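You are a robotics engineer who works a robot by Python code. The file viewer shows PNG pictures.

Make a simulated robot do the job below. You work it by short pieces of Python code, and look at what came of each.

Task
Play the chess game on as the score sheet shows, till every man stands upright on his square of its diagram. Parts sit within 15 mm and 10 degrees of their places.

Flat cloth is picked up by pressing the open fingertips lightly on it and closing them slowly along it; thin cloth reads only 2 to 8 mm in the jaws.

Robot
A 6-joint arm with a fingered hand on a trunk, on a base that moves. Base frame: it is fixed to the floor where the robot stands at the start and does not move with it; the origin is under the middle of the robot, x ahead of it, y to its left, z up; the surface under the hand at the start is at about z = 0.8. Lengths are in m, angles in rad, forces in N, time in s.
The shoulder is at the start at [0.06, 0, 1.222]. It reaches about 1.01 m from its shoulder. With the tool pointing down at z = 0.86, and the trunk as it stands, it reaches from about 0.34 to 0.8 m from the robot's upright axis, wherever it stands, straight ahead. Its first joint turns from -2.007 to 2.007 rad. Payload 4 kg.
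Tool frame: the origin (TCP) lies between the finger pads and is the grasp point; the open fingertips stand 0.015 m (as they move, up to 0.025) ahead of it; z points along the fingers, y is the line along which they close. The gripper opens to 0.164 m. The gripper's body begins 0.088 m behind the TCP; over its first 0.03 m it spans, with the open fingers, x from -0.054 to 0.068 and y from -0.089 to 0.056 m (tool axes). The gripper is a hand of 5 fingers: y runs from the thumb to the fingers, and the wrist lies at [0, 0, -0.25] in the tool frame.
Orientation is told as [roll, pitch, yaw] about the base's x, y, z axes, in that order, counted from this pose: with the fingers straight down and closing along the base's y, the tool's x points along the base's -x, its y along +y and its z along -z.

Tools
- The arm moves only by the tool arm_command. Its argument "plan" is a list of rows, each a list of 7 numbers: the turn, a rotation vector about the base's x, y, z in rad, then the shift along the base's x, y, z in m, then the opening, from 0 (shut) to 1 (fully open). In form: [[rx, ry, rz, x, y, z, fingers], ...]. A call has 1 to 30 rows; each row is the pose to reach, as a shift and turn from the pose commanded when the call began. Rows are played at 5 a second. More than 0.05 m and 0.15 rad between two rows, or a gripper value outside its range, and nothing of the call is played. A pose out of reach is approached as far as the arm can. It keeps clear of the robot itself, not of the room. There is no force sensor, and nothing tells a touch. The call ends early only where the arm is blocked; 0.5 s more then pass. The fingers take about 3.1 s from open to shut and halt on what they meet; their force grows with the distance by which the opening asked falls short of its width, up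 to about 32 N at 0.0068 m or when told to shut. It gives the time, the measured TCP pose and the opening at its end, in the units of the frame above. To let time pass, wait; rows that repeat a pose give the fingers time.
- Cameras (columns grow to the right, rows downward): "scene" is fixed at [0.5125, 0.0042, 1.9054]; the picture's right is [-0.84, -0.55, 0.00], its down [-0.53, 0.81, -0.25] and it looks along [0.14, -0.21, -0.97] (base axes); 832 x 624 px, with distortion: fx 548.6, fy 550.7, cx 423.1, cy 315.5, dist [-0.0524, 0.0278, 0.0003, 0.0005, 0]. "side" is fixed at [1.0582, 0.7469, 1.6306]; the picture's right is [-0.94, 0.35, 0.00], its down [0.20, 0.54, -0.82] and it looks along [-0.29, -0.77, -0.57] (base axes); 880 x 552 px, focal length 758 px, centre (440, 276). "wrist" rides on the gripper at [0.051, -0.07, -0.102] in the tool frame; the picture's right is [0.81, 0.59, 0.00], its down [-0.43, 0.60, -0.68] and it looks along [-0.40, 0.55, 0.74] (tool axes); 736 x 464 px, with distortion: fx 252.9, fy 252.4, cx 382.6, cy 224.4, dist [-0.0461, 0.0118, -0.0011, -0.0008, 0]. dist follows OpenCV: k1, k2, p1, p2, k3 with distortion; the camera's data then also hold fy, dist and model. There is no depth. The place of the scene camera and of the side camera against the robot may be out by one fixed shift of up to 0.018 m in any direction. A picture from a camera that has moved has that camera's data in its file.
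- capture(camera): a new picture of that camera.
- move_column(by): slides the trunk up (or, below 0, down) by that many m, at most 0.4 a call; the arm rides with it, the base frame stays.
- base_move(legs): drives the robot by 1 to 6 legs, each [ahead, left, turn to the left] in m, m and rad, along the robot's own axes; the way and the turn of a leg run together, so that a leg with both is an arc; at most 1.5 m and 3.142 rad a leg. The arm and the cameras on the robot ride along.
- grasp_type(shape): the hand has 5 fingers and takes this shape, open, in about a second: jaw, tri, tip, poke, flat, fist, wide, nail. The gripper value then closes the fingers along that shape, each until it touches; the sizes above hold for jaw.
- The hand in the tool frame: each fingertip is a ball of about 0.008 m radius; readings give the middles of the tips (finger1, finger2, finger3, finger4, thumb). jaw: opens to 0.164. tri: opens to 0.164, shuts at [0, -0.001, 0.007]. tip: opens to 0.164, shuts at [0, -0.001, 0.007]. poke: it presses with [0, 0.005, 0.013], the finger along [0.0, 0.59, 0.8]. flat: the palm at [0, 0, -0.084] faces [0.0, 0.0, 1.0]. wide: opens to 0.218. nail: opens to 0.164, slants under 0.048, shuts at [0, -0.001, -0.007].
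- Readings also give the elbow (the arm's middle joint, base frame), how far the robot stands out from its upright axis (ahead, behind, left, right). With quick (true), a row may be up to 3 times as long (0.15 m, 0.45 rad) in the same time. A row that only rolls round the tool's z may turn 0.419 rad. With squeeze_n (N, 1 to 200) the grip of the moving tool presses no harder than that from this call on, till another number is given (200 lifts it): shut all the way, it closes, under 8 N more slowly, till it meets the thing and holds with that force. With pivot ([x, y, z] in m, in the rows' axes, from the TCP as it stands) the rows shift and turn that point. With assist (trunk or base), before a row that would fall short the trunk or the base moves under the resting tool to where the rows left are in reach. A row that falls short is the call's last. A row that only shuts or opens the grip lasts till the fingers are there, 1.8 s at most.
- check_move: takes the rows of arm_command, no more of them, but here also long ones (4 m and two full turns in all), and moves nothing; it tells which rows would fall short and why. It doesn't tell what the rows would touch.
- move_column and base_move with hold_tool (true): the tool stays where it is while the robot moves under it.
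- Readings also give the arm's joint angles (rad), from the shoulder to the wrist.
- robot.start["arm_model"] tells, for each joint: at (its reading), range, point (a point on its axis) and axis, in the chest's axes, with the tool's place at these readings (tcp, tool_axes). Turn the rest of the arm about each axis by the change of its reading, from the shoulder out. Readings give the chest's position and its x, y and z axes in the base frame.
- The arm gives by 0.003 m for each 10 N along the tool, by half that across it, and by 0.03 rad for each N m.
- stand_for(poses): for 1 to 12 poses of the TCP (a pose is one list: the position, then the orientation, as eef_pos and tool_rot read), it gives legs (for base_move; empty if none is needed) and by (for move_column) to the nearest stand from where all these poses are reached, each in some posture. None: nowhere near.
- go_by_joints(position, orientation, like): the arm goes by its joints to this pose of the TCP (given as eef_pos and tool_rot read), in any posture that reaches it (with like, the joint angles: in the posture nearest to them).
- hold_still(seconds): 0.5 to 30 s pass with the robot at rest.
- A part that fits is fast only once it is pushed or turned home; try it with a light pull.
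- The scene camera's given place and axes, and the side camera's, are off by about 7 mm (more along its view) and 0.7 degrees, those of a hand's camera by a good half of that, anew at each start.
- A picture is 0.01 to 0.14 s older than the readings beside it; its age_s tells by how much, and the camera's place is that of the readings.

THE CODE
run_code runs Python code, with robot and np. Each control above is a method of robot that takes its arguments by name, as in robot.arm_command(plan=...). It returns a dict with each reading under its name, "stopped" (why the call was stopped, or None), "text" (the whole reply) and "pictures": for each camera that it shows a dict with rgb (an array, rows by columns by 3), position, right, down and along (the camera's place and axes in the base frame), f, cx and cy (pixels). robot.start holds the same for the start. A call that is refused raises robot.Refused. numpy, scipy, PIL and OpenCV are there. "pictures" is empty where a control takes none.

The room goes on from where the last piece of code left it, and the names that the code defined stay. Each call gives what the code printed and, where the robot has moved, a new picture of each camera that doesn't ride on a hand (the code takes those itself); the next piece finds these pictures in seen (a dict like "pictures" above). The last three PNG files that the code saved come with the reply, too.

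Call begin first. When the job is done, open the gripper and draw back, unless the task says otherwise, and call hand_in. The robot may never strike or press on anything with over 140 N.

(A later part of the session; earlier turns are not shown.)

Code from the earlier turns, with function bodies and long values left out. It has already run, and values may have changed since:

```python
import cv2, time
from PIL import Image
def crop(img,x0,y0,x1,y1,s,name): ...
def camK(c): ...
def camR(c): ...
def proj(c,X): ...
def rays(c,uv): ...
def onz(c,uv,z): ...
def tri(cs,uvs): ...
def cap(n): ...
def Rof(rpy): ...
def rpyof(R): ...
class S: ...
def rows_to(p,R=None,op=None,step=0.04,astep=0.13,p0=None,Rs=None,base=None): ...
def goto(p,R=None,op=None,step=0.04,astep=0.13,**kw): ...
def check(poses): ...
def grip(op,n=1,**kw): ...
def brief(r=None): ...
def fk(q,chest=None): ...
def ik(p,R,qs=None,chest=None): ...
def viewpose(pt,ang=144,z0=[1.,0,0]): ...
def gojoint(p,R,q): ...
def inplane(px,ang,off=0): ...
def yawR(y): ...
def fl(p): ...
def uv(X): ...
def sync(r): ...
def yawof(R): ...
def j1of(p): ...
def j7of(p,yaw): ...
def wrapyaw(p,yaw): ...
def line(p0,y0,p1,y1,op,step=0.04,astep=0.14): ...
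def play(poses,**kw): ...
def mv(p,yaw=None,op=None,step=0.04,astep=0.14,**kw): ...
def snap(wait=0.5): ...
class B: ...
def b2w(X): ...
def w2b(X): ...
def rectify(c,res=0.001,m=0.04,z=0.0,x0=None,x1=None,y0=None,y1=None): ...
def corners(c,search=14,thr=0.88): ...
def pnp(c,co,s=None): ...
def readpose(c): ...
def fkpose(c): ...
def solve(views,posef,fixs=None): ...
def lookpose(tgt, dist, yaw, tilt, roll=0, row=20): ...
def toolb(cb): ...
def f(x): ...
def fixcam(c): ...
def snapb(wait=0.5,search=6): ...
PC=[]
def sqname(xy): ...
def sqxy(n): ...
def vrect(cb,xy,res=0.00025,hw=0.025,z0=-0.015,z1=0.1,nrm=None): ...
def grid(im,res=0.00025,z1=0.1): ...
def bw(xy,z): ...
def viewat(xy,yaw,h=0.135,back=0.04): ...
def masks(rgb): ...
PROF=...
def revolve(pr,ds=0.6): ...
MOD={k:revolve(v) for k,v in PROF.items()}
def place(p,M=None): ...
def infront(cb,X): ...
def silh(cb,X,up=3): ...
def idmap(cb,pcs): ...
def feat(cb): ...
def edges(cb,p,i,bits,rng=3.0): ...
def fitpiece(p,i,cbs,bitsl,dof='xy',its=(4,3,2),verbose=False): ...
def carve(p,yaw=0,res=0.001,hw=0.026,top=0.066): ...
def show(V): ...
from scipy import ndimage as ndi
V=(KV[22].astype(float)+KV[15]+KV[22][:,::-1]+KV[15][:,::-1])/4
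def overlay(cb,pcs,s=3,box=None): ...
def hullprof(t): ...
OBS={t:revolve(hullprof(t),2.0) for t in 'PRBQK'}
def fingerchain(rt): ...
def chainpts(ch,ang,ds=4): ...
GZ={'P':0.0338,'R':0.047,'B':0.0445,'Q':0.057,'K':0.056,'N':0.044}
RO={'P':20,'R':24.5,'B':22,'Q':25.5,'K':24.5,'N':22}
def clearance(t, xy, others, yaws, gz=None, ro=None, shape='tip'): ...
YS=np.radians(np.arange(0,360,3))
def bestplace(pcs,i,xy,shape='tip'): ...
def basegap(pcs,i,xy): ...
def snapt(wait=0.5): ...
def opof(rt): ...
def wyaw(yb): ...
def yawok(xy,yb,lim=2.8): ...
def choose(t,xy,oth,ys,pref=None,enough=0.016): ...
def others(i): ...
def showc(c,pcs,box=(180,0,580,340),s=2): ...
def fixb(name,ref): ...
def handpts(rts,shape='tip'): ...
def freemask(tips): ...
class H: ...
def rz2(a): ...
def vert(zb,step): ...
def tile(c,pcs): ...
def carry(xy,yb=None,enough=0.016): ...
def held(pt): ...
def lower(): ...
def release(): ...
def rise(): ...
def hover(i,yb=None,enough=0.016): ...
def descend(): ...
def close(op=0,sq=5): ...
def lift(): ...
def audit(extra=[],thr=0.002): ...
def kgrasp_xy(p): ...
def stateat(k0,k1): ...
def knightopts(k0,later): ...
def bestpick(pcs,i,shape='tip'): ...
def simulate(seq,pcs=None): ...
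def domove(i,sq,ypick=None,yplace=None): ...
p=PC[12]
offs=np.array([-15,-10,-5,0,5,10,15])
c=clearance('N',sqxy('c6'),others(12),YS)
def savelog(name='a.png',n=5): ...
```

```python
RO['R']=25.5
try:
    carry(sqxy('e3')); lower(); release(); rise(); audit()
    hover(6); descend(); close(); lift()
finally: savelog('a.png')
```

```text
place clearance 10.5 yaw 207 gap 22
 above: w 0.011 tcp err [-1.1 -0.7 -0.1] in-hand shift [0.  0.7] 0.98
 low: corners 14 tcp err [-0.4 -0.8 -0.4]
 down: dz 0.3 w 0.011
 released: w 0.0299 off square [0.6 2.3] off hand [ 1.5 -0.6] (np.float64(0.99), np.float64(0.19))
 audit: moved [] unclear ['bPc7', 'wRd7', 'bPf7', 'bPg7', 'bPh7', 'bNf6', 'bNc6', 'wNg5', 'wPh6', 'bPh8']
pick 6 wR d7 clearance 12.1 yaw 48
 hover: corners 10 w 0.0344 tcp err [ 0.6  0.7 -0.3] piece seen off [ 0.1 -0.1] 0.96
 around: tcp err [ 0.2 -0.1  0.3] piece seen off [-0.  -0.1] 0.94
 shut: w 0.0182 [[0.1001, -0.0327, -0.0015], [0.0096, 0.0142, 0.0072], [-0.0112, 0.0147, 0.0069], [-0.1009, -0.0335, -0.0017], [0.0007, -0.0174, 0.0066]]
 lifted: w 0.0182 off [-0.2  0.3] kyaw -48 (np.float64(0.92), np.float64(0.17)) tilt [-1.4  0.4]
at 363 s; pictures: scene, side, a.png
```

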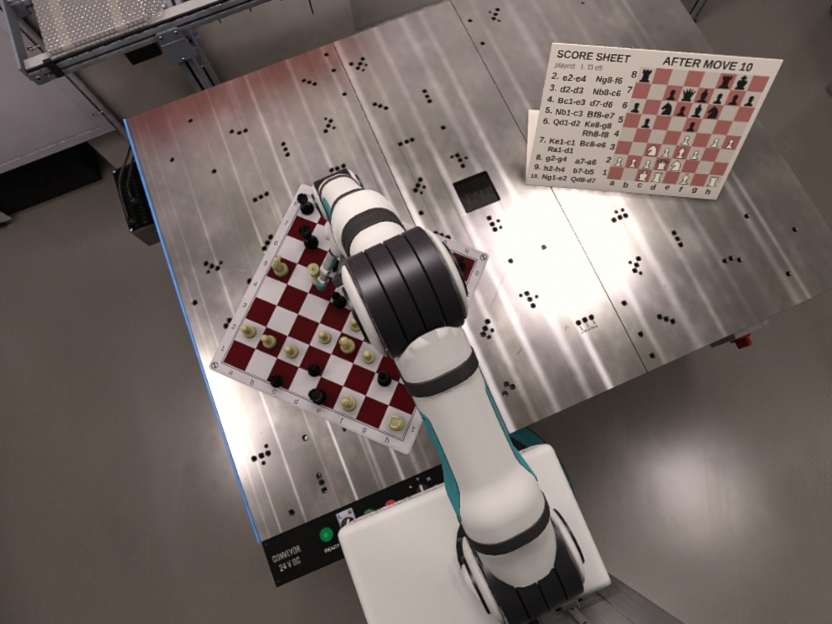

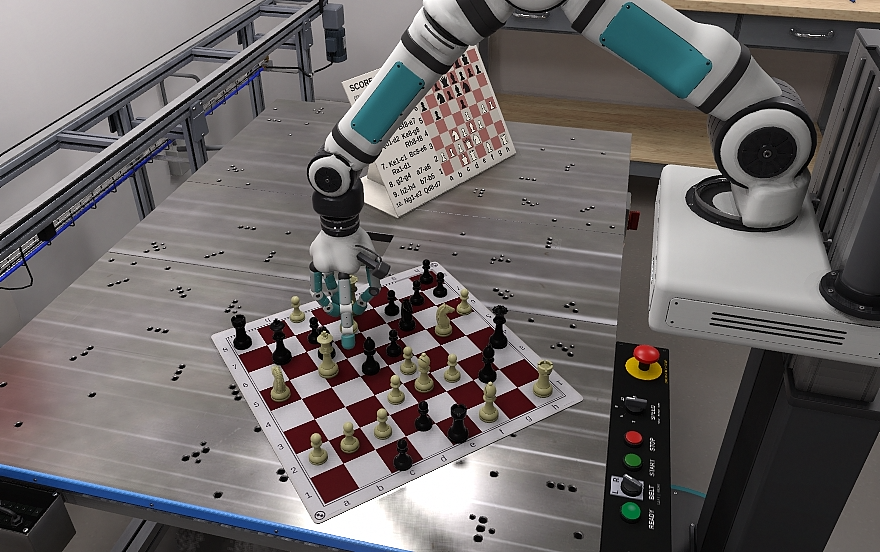

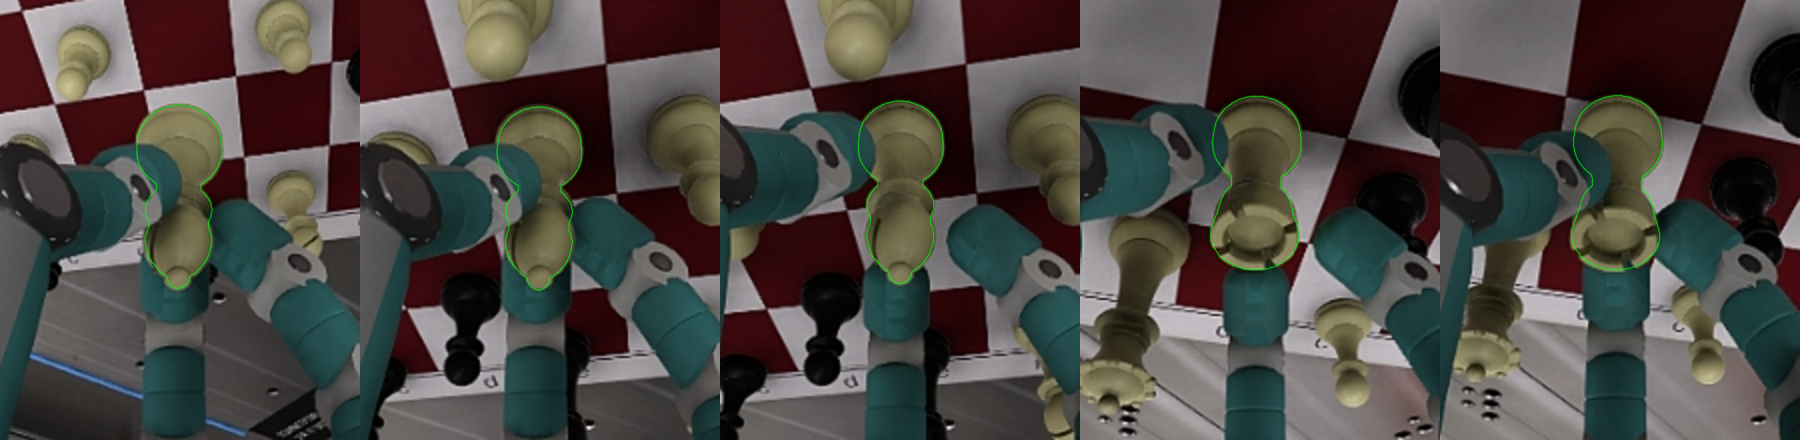

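```python
try:
    carry(sqxy('a4')); lower(); release(); rise(); audit()
    domove(27,'d6')
finally: savelog('a.png')
```

```text
place clearance 18.7 yaw 120 gap 19
 above: w 0.0181 tcp err [0.8 0.4 0.2] in-hand shift [-0.6  0.2] 0.92
 low: corners 8 tcp err [ 0.   0.7 -0.3]
 down: dz 0.1 w 0.018
 released: w 0.0351 off square [-1.7  0.2] off hand [-0.9 -0.1] (np.float64(0.94), np.float64(0.25))
 audit: moved [] unclear ['bPg7', 'bNf6']
pick 27 bP d2 clearance 18.8 yaw 300
 hover: corners 9 w 0.0263 tcp err [-0.5 -0.4 -0.7] piece seen off [-0.4  0.2] 0.97
 around: tcp err [ 0.2 -0.1  0.3] piece seen off [-0.3  0.3] 0.86
 shut: w 0.0118 [[0.102, -0.0328, -0.0018], [0.0069, 0.0103, 0.0063], [-0.0079, 0.0099, 0.0052], [-0.1008, -0.0325, -0.0014], [0.0001, -0.013, 0.0057]]
 lifted: w 0.0118 off [ 0.3 -1.3] kyaw -300 (np.float64(0.93), np.float64(0.19)) tilt [-0.7 -4.6]
place clearance 11.2 yaw 345 gap 22
 above: w 0.0105 tcp err [ 0.4 -0.1  0.5] in-hand shift [-0.8 -1.1] 0.98
 low: corners 11 tcp err [ 0.5 -0.5 -0.2]
 down: dz 0.8 w 0.011
 released: w 0.0262 off square [-1.   0.2] off hand [-0.7 -1.3] (np.float64(0.89), np.float64(0.28))
 audit: moved [] unclear ['bNf6']
at 404 s; pictures: scene, side, a.png
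```

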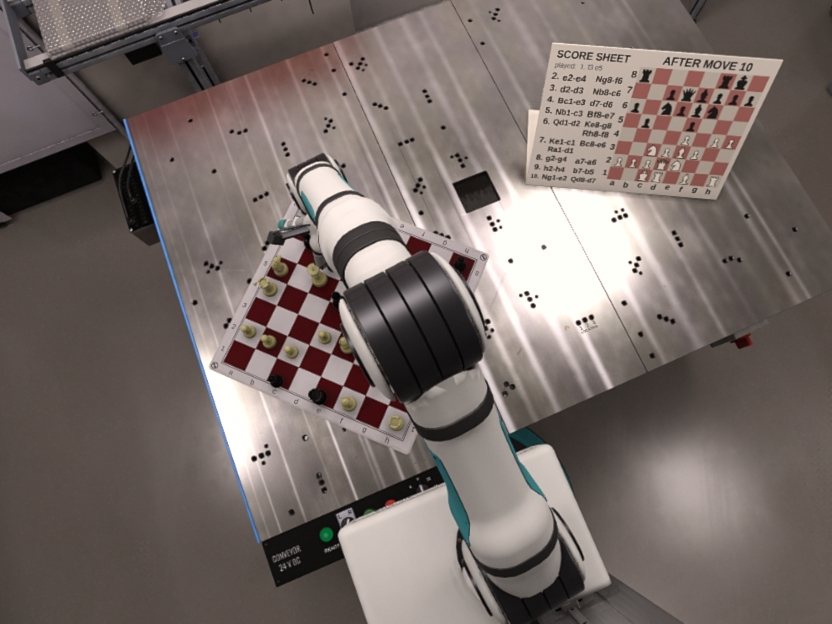

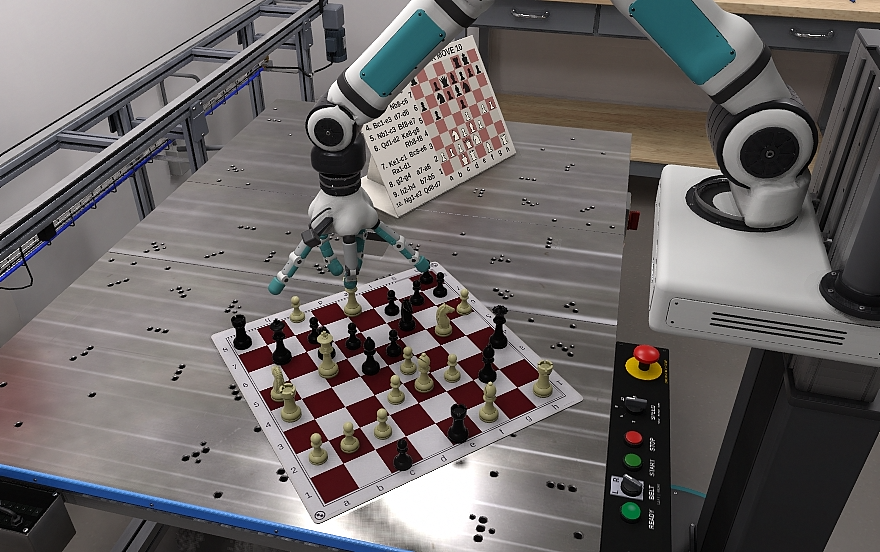

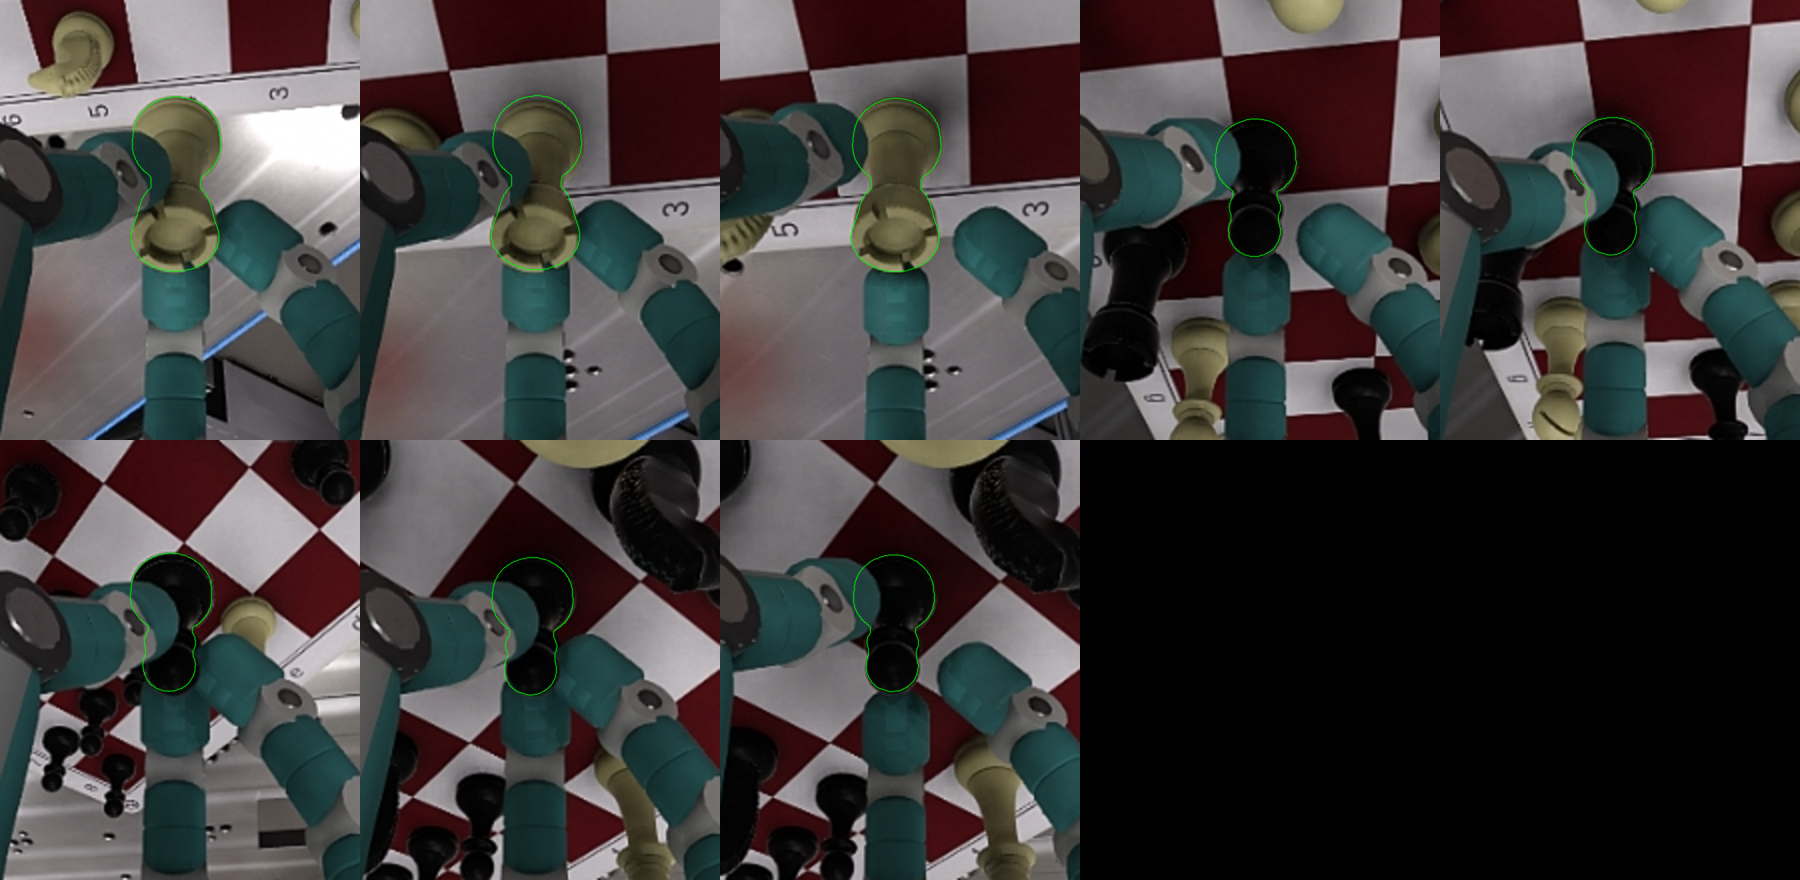

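```python
_fit=fitpiece
def fitpiece(p,i,cbs,bitsl,dof='xy',its=(4,3,2),verbose=False):
    if len(cbs)==1: dof=dof.replace('r','')
    return _fit(p,i,cbs,bitsl,dof,its)
_close=close
def close(op=0,sq=5):
    _close(op,sq)
    if PC[H.i]['t'][1]=='N': H.kyaw=np.round(H.kyaw/np.pi)*np.pi+np.radians(1.5)
try:
    domove(15,'c3')
finally: savelog('a.png')
```

```text
pick 15 wN g5 clearance 17.6 yaw 169
 hover: corners 21 w 0.0285 tcp err [-0.3  0.2  0.1] piece seen off [ 0.  -0.2] 0.75
 around: tcp err [ 0.2 -1.  -0.2] piece seen off [-0.6  0.2] 0.68
 shut: w 0.0114 [[0.1032, -0.0331, -0.0014], [0.0077, 0.01, 0.0058], [-0.0066, 0.0104, 0.006], [-0.1024, -0.0333, -0.0024], [0.0, -0.013, 0.0052]]
 lifted: w 0.0114 off [ 0.3 -1.7] kyaw -178 (np.float64(0.77), np.float64(0.15)) tilt [ 1.8 -1.1]
place clearance 12.7 yaw 336 gap 22
 above: w 0.0099 tcp err [-0.1  0.1 -0.6] in-hand shift [ 1.3 -0.3] 0.52
 low: corners 12 tcp err [ 0.3 -0.2 -0.2]
 down: dz 0.2 w 0.0099
 released: w 0.0283 off square [ 0.9 -0.3] off hand [ 0.7 -2.1] (np.float64(0.51), np.float64(0.14))
Traceback (most recent call last):
  File "code43", line 11, in <module>
    domove(15,'c3')
    ~~~~~~^^^^^^^^^
  File "code37", line 3, in domove
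    hover(i,ypick); descend(); close(); lift(); carry(sqxy(sq) if isinstance(sq,str) else sq,yplace); lower(); release(); rise(); audit()
                                                                                                               ~~~~~~~^^
  File "code29", line 43, in release
    assert s is not None and s['frac']>0.6
           ^^^^^^^^^^^^^^^^^^^^^^^^^^^^^^^
AssertionError
at 431 s; pictures: scene, side, a.png
```

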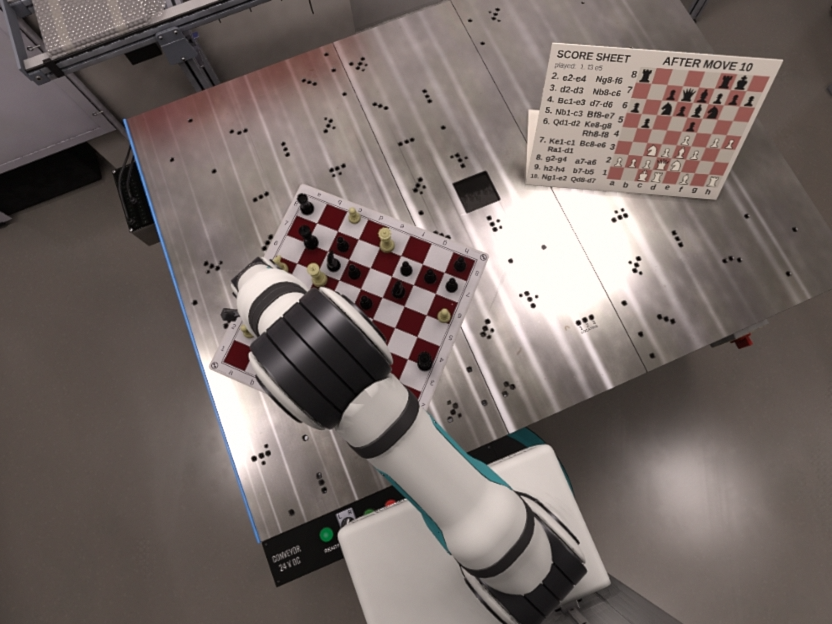

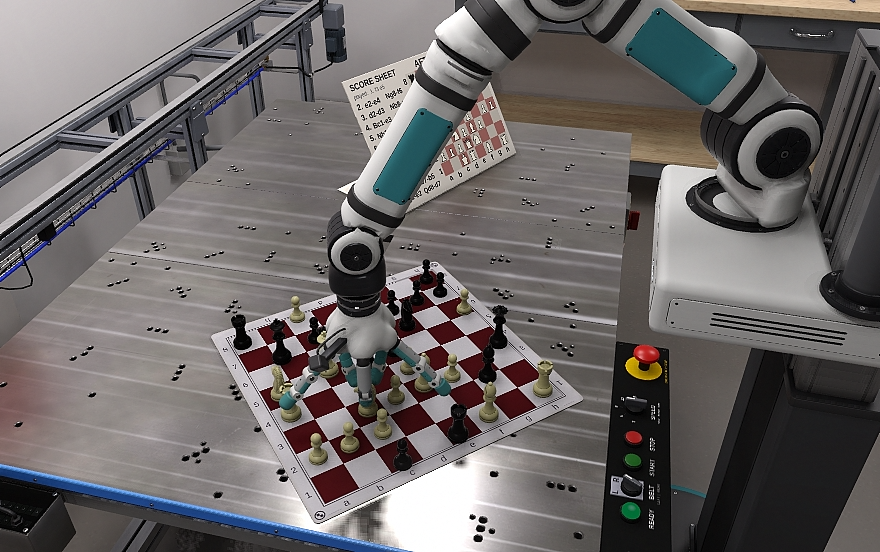

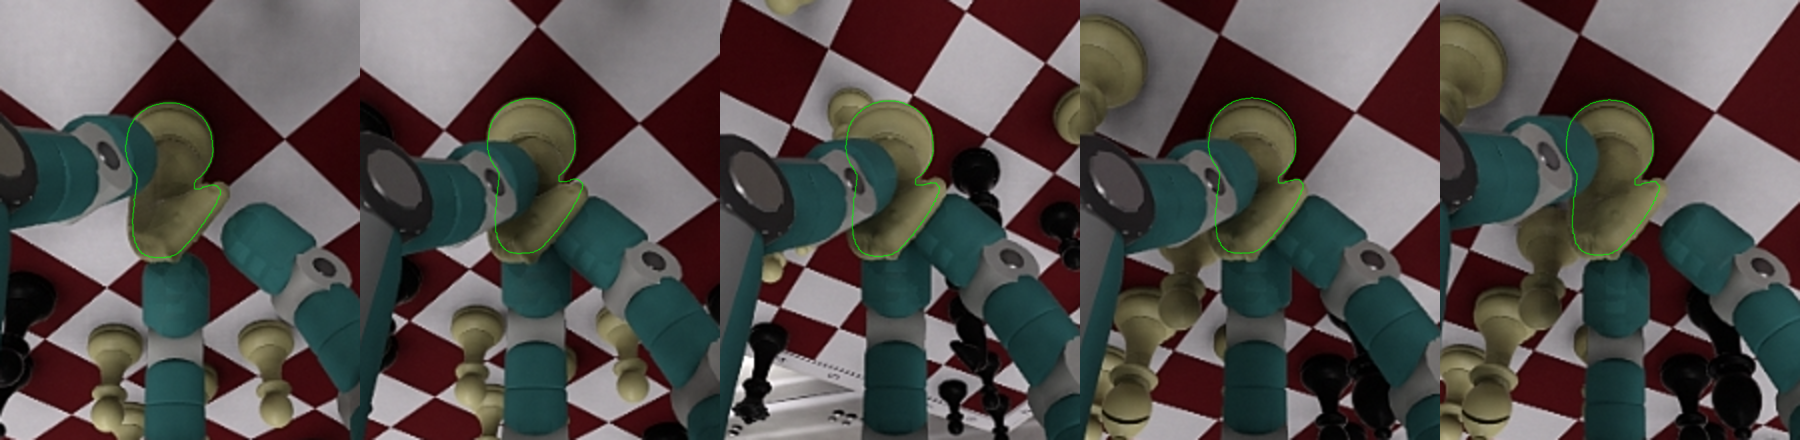

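```python
Vs=ndi.zoom(ndi.gaussian_filter(V,0.8),2,order=1,grid_mode=True,mode='nearest')>0.35
sf=Vs&~ndi.binary_erosion(Vs); ix=np.argwhere(sf)*0.0005+[-0.02625,-0.02625,0.00025]; ix=ix[ix[:,2]>0.012]
ix=ix[(ix[:,2]>0.025)|(np.hypot(ix[:,0],ix[:,1])<0.0125)]
MOD['N']=np.vstack([revolve(PROF['N']),ix]); OBS['N']=MOD['N'][::12]*[1.1,1.0,1.01]; print(ix.min(0),ix.max(0))
c=snapt(); pt,_=toolb(c['b']); q=held(pt); q['z']=0; s=fitpiece(q,15,[c['b']],[None]); print(s,(q['xy']-H.xy)*1000); H.log.append(tile(c,[q]))
p=PC[15]; p['xy']=q['xy']; p['yaw']=q['yaw']; H.i=None; H.d=q['xy']-pt[:2]
rise(); audit(); savelog()
```

```text
[-0.0127 -0.0122  0.0123] [0.0182 0.0123 0.0588]
{'n': 84, 'frac': np.float64(0.7333333333333333), 'mad': np.float64(0.18053372063103018), 'bias': np.float64(0.33742367507199084), 'nv': 1} [ 1.0117 -0.0745]
 audit: moved [] unclear ['wPc8', 'wQe8', 'bKb7', 'bPc7', 'bNc6']
at 435 s; pictures: scene, side, a.png
```

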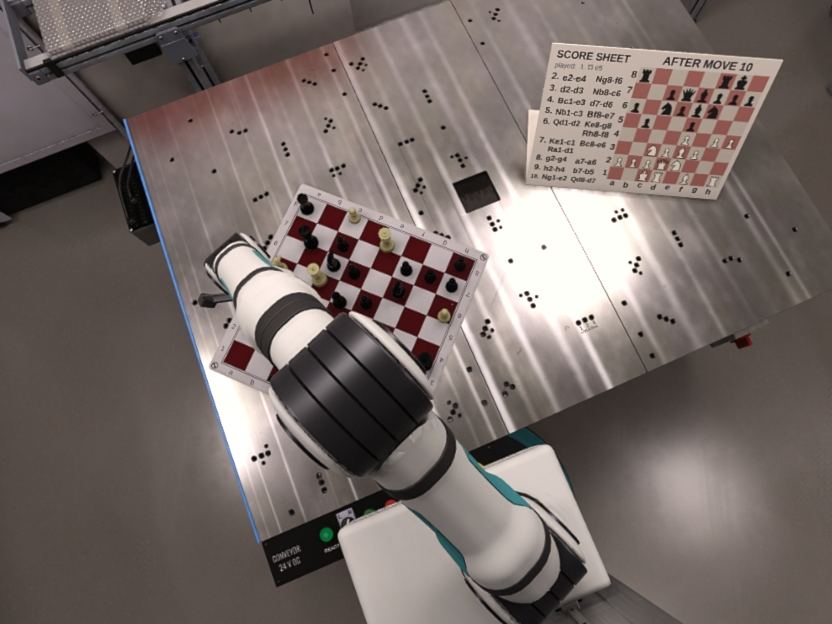

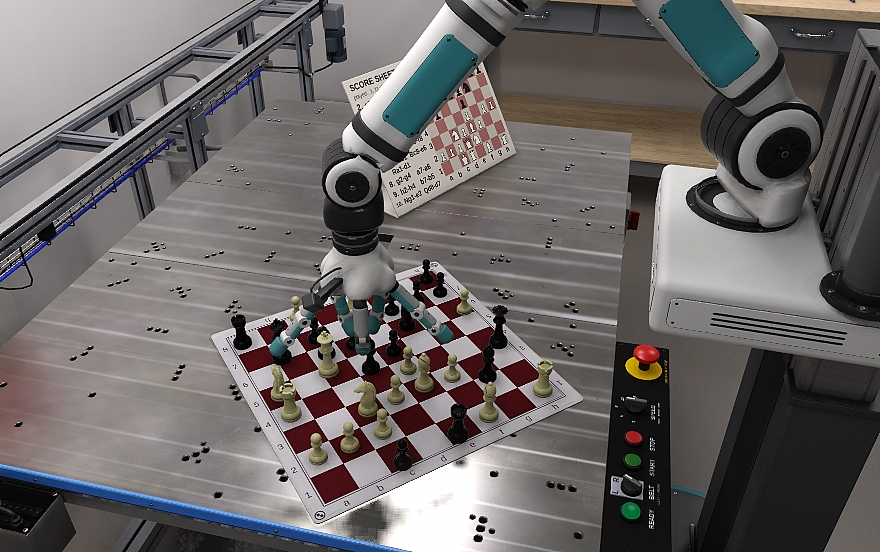

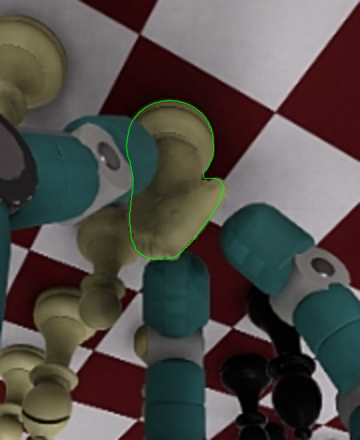

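```python
try:
    domove(13,sqxy('e7')+[0.001,-0.001])
finally: savelog('a.png')
```

```text
pick 13 bB d5 clearance 14.2 yaw 348
 hover: corners 20 w 0.0303 tcp err [ 0.1 -0.1 -0.4] piece seen off [-0.3 -0.2] 0.99
 around: tcp err [0.8 0.6 0.3] piece seen off [-0.1 -0.1] 0.98
 shut: w 0.01 [[0.1075, -0.0342, -0.0061], [0.0074, 0.0108, 0.0071], [-0.009, 0.0112, 0.0074], [-0.1068, -0.0352, -0.0054], [-0.0001, -0.0144, 0.0067]]
 lifted: w 0.0109 off [ 1.1 -0.8] kyaw -348 (np.float64(0.84), np.float64(0.35)) tilt [-1.1 -1. ]
place clearance 12.2 yaw 270 gap 8
 above: w 0.0109 tcp err [ 0.2 -0.7  0.4] in-hand shift [-0.1  0.1] 0.83
 low: corners 18 tcp err [0.5 0.1 0.2]
 down: dz -0.5 w 0.0109
 released: w 0.0301 off square [-0.8  0.5] off hand [-1.8 -0.8] (np.float64(0.81), np.float64(0.18))
 audit: moved [] unclear []
at 458 s; pictures: scene, side, a.png
```

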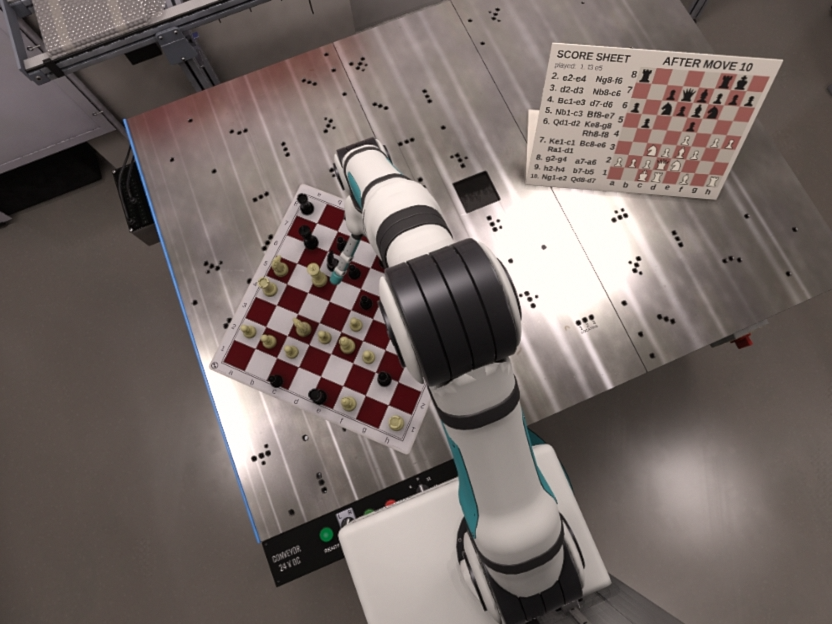

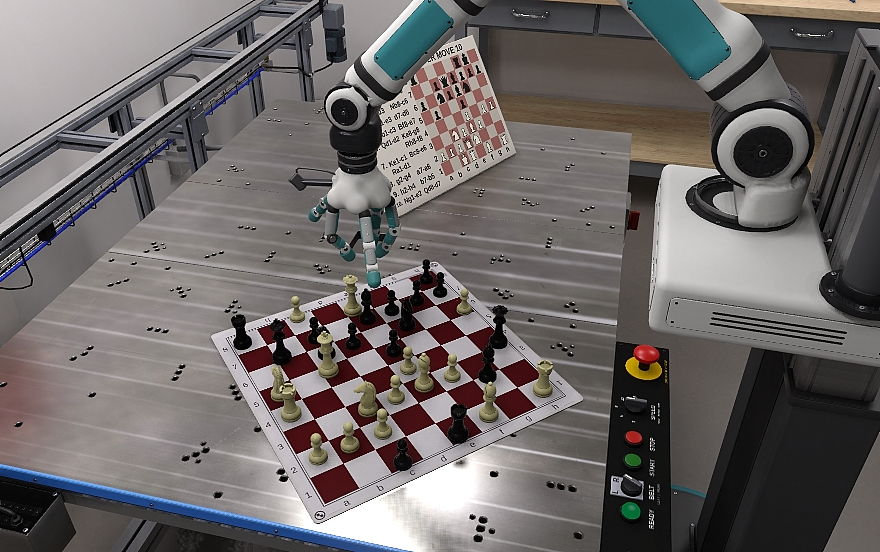

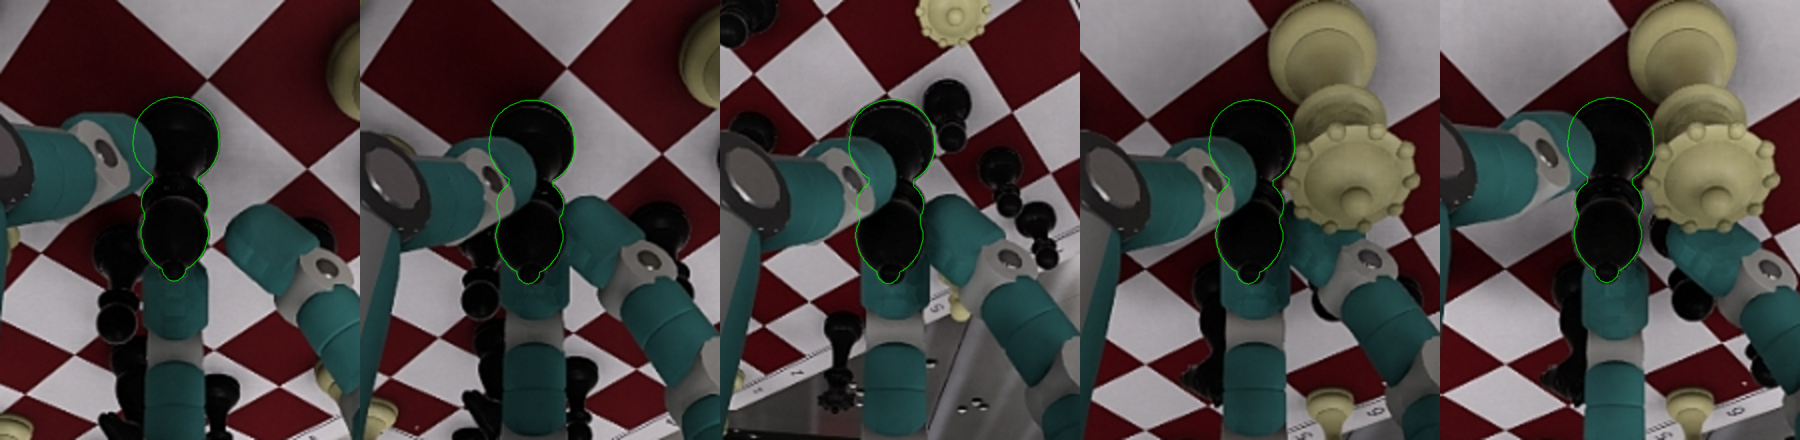

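```python
RO['Q']=27; RO['K']=26; GZ['Q']=0.058; GZ['K']=0.057
try:
    hover(2); descend(); close(); lift()
finally: savelog('a.png')
```

```text
pick 2 wQ e8 clearance 16.2 yaw 306
 hover: corners 16 w 0.0369 tcp err [ 0.7 -0.2  0.7] piece seen off [-0.3  0. ] 0.88
 around: tcp err [ 0.5  0.2 -1.2] piece seen off [-0.2  0.1] 0.88
 shut: w 0.0107 [[0.1073, -0.0347, -0.0059], [0.009, 0.0119, 0.0069], [-0.0087, 0.0127, 0.0066], [-0.1059, -0.0342, -0.0049], [-0.0006, -0.0117, 0.0069]]
 lifted: w 0.0111 off [-1.7  1.9] kyaw -306 (np.float64(0.85), np.float64(0.19)) tilt [0.9 0.1]
at 467 s; pictures: scene, side, a.png
```

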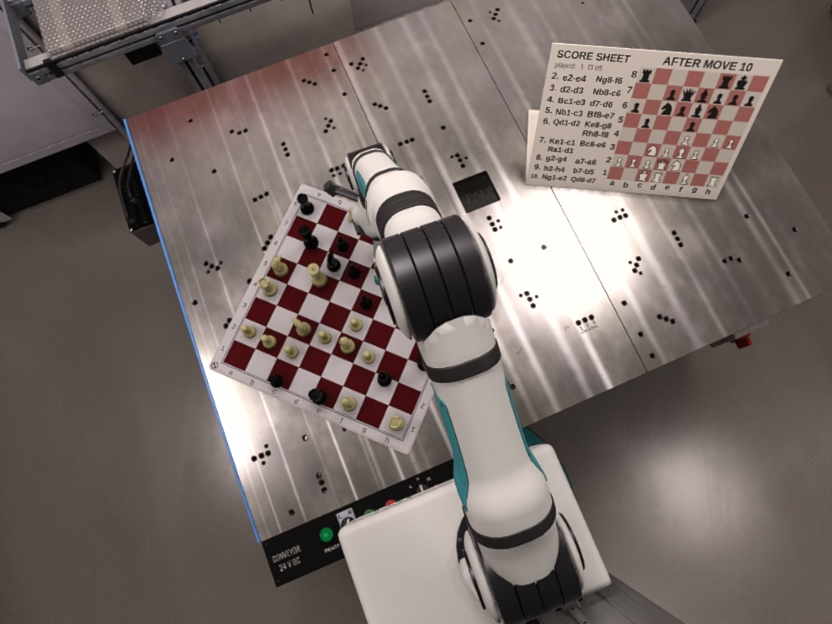

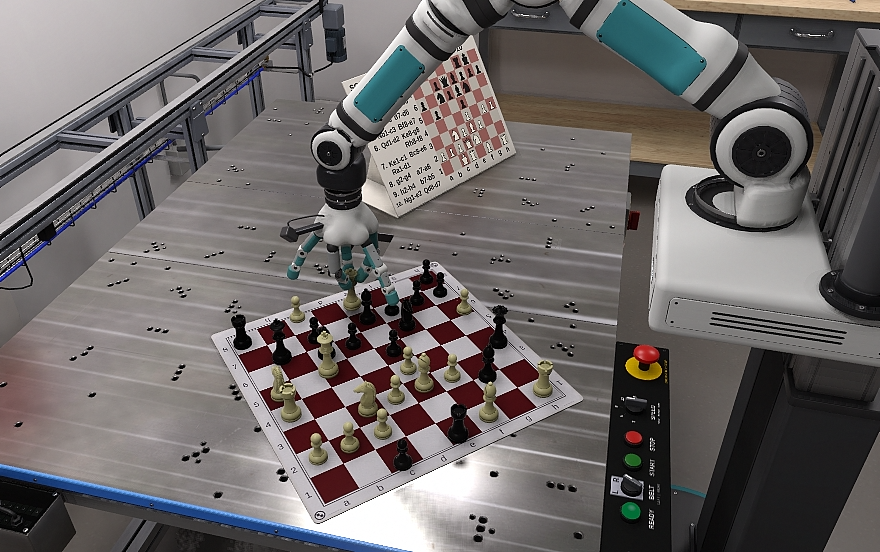

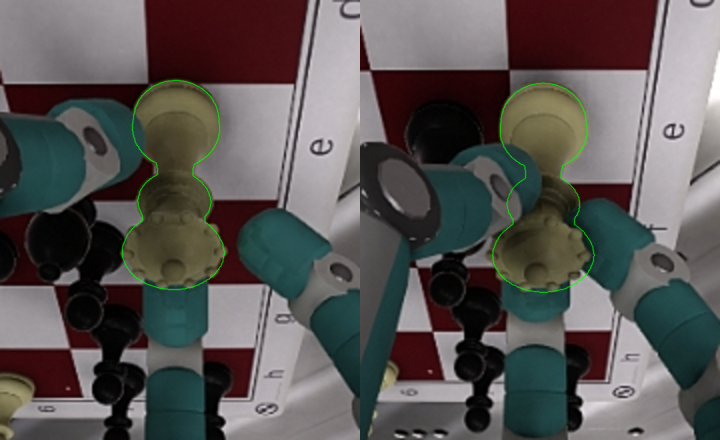

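```python
try:
    carry(sqxy('d2')+[-0.001,0.001]); lower(); release(); rise(); audit()
    hover(4); descend(); close(); lift()
finally: savelog('a.png')
```

```text
place clearance 16.1 yaw 6 gap 21
 above: w 0.0111 tcp err [ 0.3 -0.7  0. ] in-hand shift [-0.  -0.2] 0.64
 low: corners 16 tcp err [ 0.4 -0.2 -0.5]
 down: dz 0.0 w 0.0112
 released: w 0.0377 off square [0.5 0.4] off hand [-1.7  1.6] (np.float64(0.75), np.float64(0.16))
 audit: moved [] unclear ['bPc7', 'bPf7', 'bPg7', 'bPh7', 'bNf6', 'bNc6', 'bPh8']
pick 4 bK b7 clearance 22.5 yaw 18
 hover: corners 14 w 0.036 tcp err [ 1.1  0.2 -0.5] piece seen off [-0.3 -0.3] 0.94
 around: tcp err [-1.   0.5 -0.3] piece seen off [-0.  -0.2] 0.86
 shut: w 0.0092 [[0.1061, -0.0348, -0.0048], [0.0069, 0.0112, 0.0069], [-0.009, 0.0125, 0.0072], [-0.1074, -0.0342, -0.0061], [-0.0004, -0.0108, 0.0073]]
 lifted: w 0.0092 off [1.2 2.2] kyaw -18 (np.float64(0.91), np.float64(0.21)) tilt [ 0.7 -0.3]
at 491 s; pictures: scene, side, a.png
```

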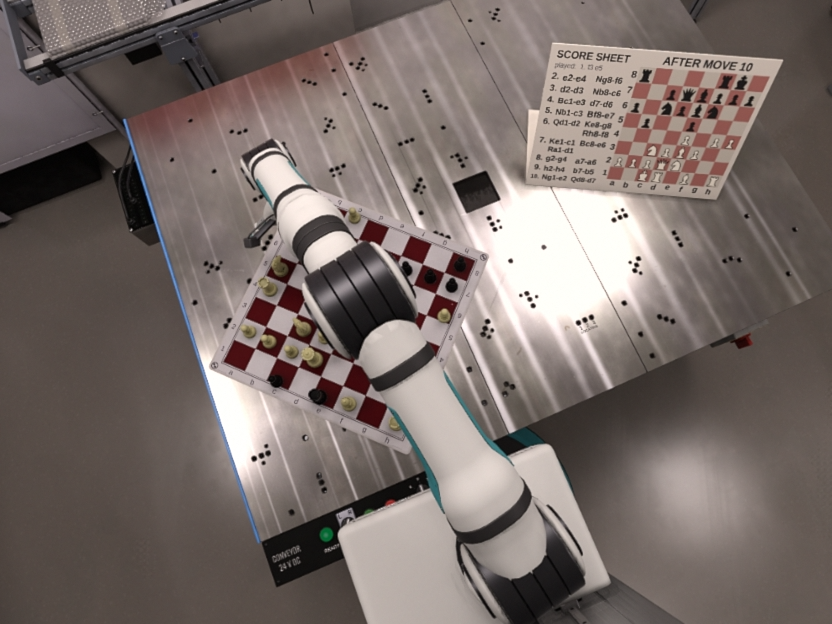

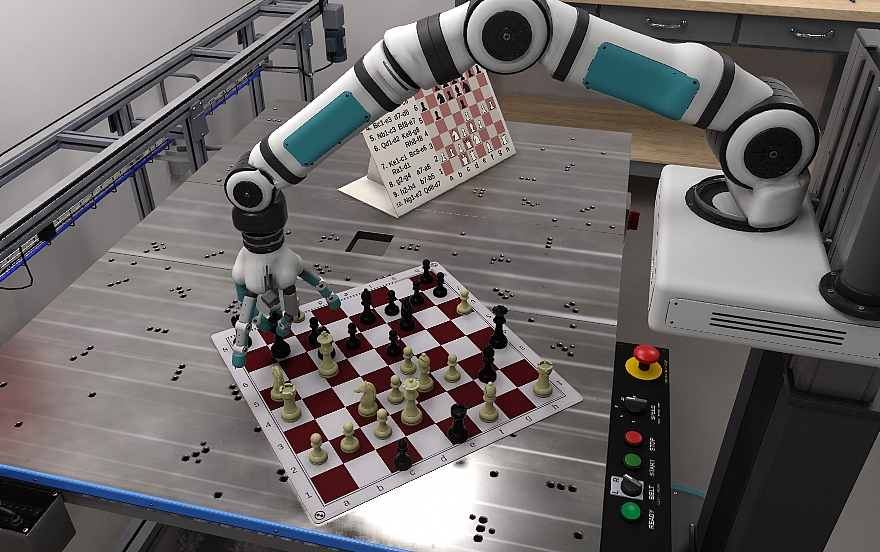

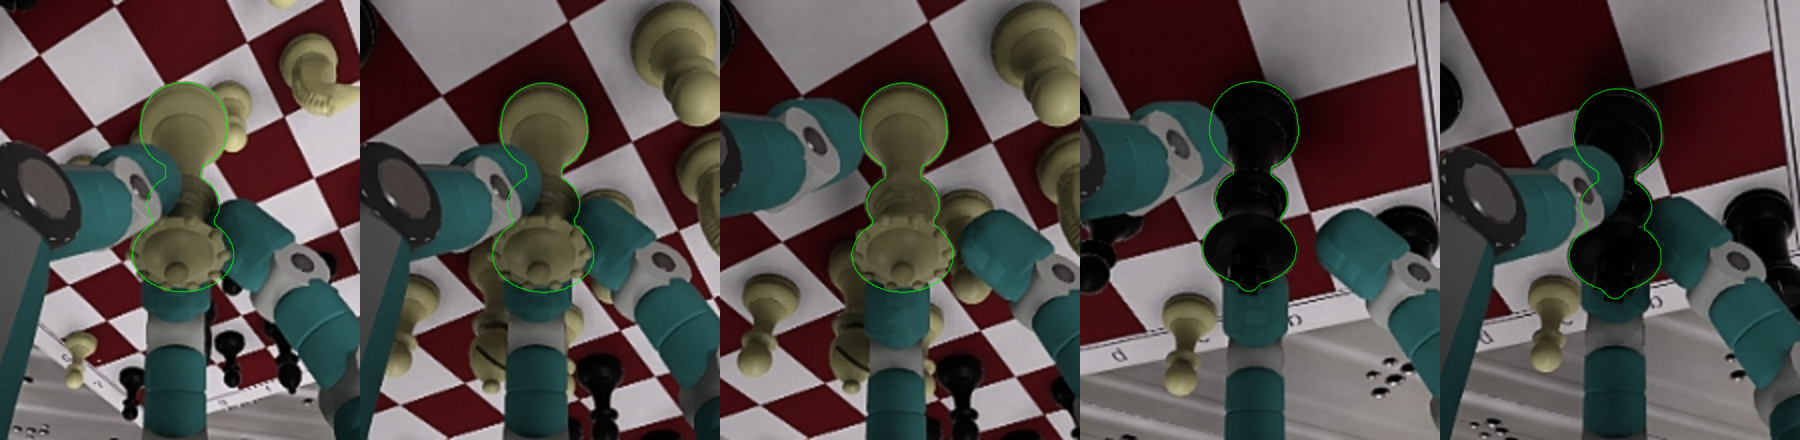

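```python
try:
    carry(sqxy('g8')); lower(); release(); rise(); audit()
    domove(28,'f8')
finally: savelog('a.png')
```

```text
place clearance 15.9 yaw 333 gap 19
 above: w 0.0093 tcp err [ 1.   1.4 -0. ] in-hand shift [-0.1  0.9] 0.73
 low: corners 7 tcp err [ 2.3  0.2 -0.7]
 down: dz 0.4 w 0.0091
 released: w 0.0379 off square [-2.6 -0.2] off hand [1.8 1.5] (np.float64(0.79), np.float64(0.15))
 audit: moved [] unclear ['bPc7', 'wKc5', 'bNc6']
pick 28 bR e1 clearance 16.8 yaw 42
 hover: corners 15 w 0.0351 tcp err [-0.3 -0.5 -0.7] piece seen off [ 0.1 -0.4] 0.72
 around: tcp err [0.  0.1 0.6] piece seen off [-0.1 -0.3] 0.72
 shut: w 0.0182 [[0.1016, -0.0327, -0.0007], [0.0115, 0.0142, 0.0073], [-0.0101, 0.0149, 0.0065], [-0.1015, -0.0329, -0.0021], [0.0001, -0.018, 0.0072]]
 lifted: w 0.0182 off [-0.1  0. ] kyaw -42 (np.float64(0.81), np.float64(0.13)) tilt [-0.   0.4]
place clearance 13.6 yaw 183 gap 17
 above: w 0.0184 tcp err [0.2 0.5 0.1] in-hand shift [-1.5  0.4] 0.6
 low: corners 9 tcp err [ 0.3  0.1 -0.2]
 down: dz 0.7 w 0.019
 released: w 0.0338 off square [-0.   0.7] off hand [0.5 1. ] (np.float64(0.78), np.float64(0.2))
 audit: moved [] unclear []
at 531 s; pictures: scene, side, a.png
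```

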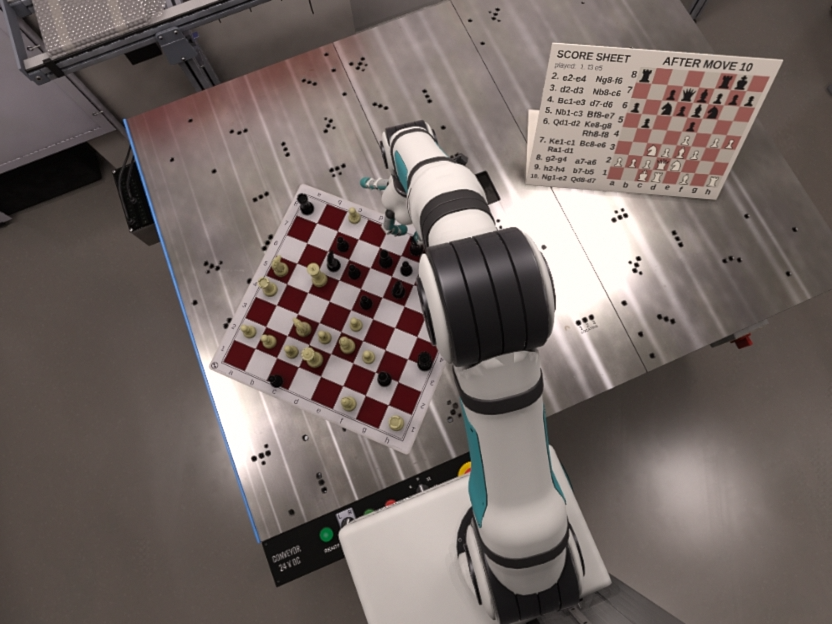

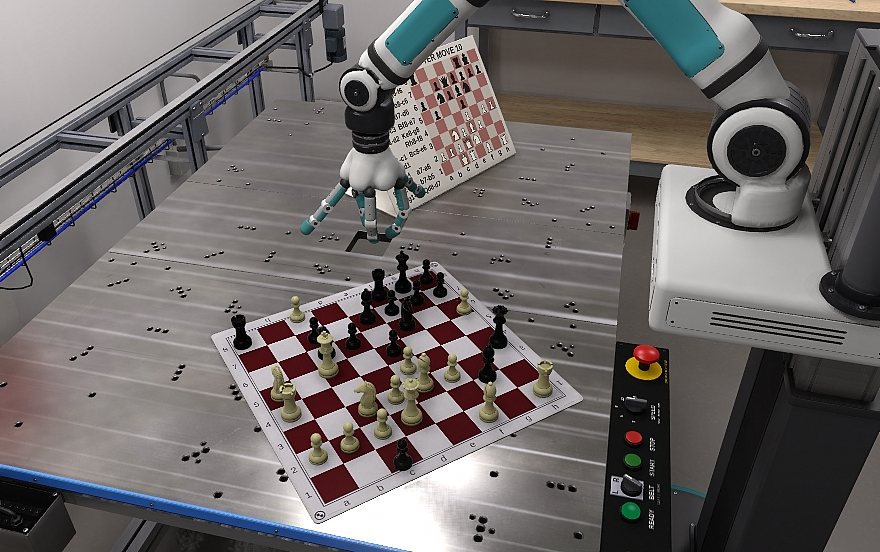

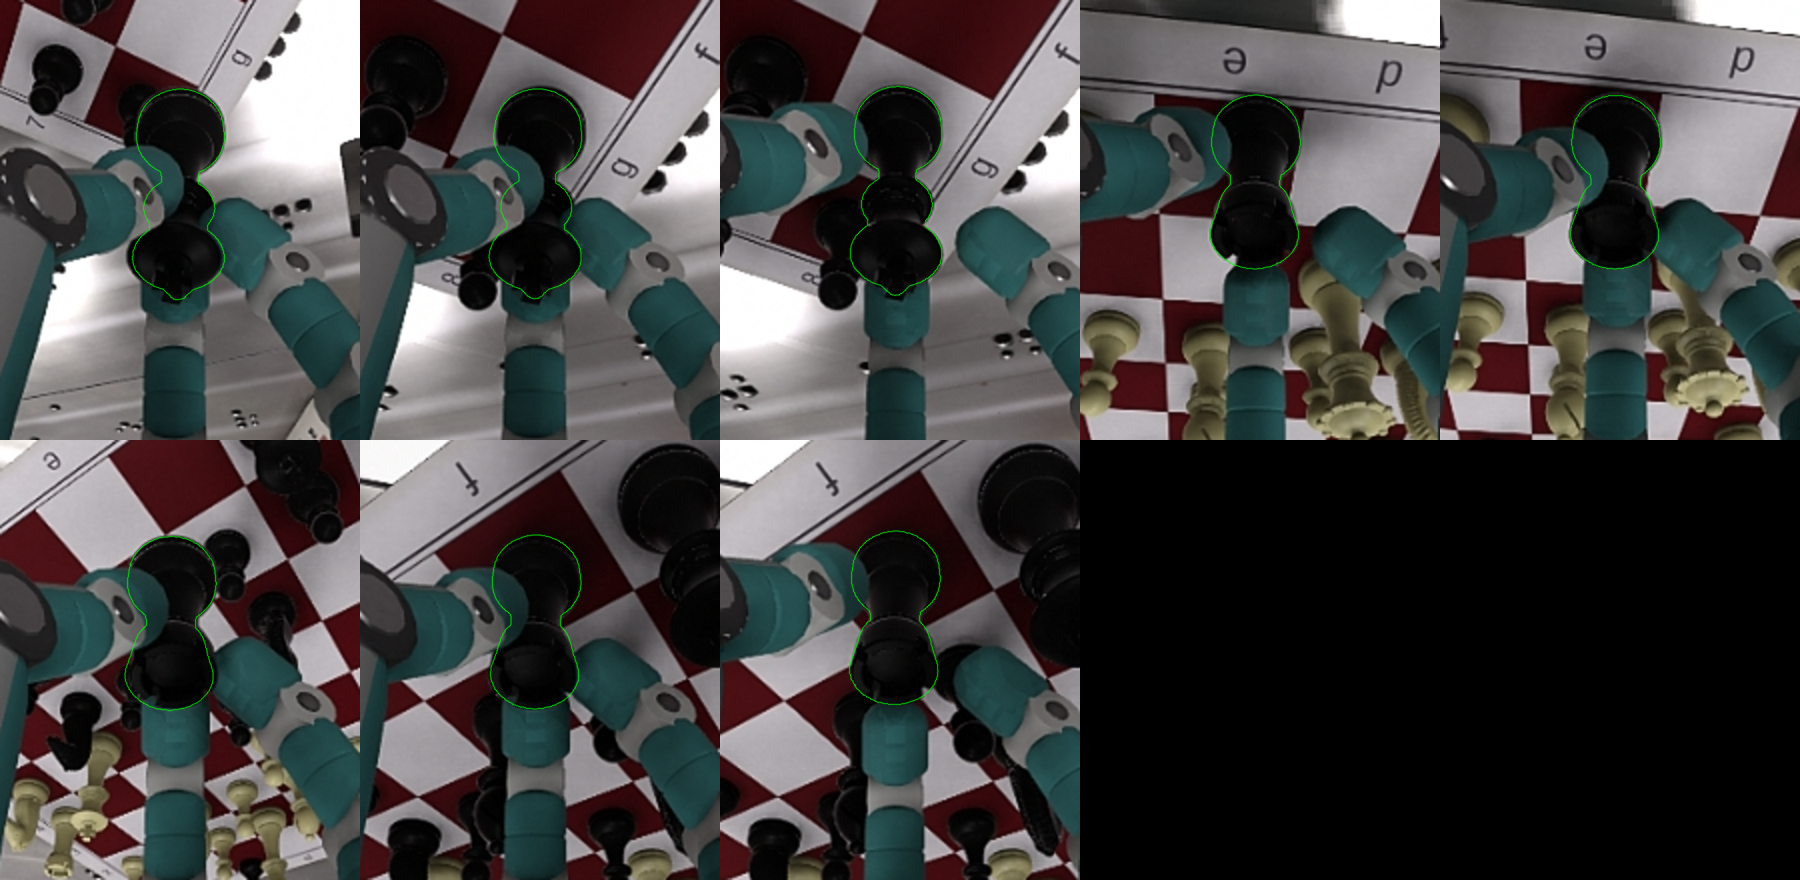

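```python
simulate([(26,'a7'),(11,'c1'),(6,'d1'),(29,'e6'),(16,'g4'),(26,'a6'),(24,'h6'),(1,'h4'),(18,'b5'),(22,'e2'),(24,'d7')])
try:
    assert bestplace(PC,26,sqxy('a7'))[0]>0.012
    domove(26,'a7'); domove(11,sqxy('c1')+[-0.0015,0])
finally: savelog('a.png')
```

```text
26 bP c1 -> a7 pick 18.9 place 17.6 gap 21 ik 0.0000 0.28
11 wK c5 -> c1 pick 14.4 place 13.1 gap 19 ik 0.0000 0.57
6 wR a4 -> d1 pick 20.8 place 6.5 gap 20 ik 0.0000 0.47
29 bB g2 -> e6 pick 19.9 place 7.1 gap 21 ik 0.0000 0.12
16 wP h6 -> g4 pick 29.9 place 17.6 gap 36 ik 0.0000 0.26
26 bP a7 -> a6 pick 17.6 place 16.6 gap 24 ik 0.0000 0.28
24 bQ h4 -> h6 pick 31.9 place 26.3 gap 23 ik 0.0000 0.08
1 wP c8 -> h4 pick 28.3 place 25.9 gap 24 ik 0.0000 0.15
18 bP h8 -> b5 pick 14.8 place 16.6 gap 22 ik 0.0000 0.52
22 wN a5 -> e2 pick 16.1 place 5.4 gap 21 ik 0.0000 0.36
24 bQ h6 -> d7 pick 33.0 place 12.4 gap 21 ik 0.0000 0.39
pick 26 bP c1 clearance 18.5 yaw 12
 hover: corners 15 w 0.0245 tcp err [-1.   0.1 -0.7] piece seen off [ 0.3 -0.1] 0.88
 around: tcp err [0.6 0.9 0.1] piece seen off [-0.1 -0. ] 0.8
 shut: w 0.0082 [[0.1004, -0.0328, -0.0013], [0.0075, 0.0094, 0.0065], [-0.0074, 0.0097, 0.0076], [-0.1011, -0.033, -0.0004], [-0.0004, -0.0126, 0.0074]]
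 lifted: w 0.0082 off [-0.9 -2.3] kyaw -12 (np.float64(0.82), np.float64(0.21)) tilt [-1.1 -6.6]
place clearance 14.7 yaw 258 gap 21
 above: w 0.0082 tcp err [-0.   0.9 -0.7] in-hand shift [-0.1  0.5] 0.91
 low: corners 8 tcp err [ 0.4  0.5 -0.6]
 down: dz 0.4 w 0.0081
 released: w 0.0263 off square [0.3 0.2] off hand [-0.9  1.8] (np.float64(0.89), np.float64(0.26))
 audit: moved [(4, 'bKg8', [2.0, 0.7], np.float64(1.0))] unclear ['bPf7', 'bPg7', 'bNc6']
pick 11 wK c5 clearance 14.4 yaw 60
 hover: corners 17 w 0.0361 tcp err [-0.   0.6 -0.8] piece seen off [-0.  -0.2] 1.0
 around: tcp err [ 0.3 -0.1  0.2] piece seen off [-0.1 -0.2] 1.0
 shut: w 0.0104 [[0.1056, -0.0341, -0.0066], [0.0072, 0.0108, 0.0076], [-0.0079, 0.0092, 0.0072], [-0.1069, -0.0355, -0.0055], [0.0001, -0.0136, 0.0064]]
 lifted: w 0.0097 off [-1.6 -1.4] kyaw -60 (np.float64(0.93), np.float64(0.19)) tilt [-1.4 -0.6]
place clearance 13.4 yaw 15 gap 19
 above: w 0.0098 tcp err [-0.8  0.1 -0.5] in-hand shift [-1.6 -0.2] 0.54
 low: corners 11 tcp err [-0.2  0.  -1. ]
 down: dz 0.5 w 0.0109
 released: w 0.0366 off square [0.4 0.5] off hand [-0.5 -2. ] (np.float64(0.73), np.float64(0.12))
 audit: moved [] unclear ['bKg8', 'bPc7', 'bPf7', 'bPg7', 'bNf6', 'bBe7', 'bPe5', 'bRf8']
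at 585 s; pictures: scene, side, a.png
```

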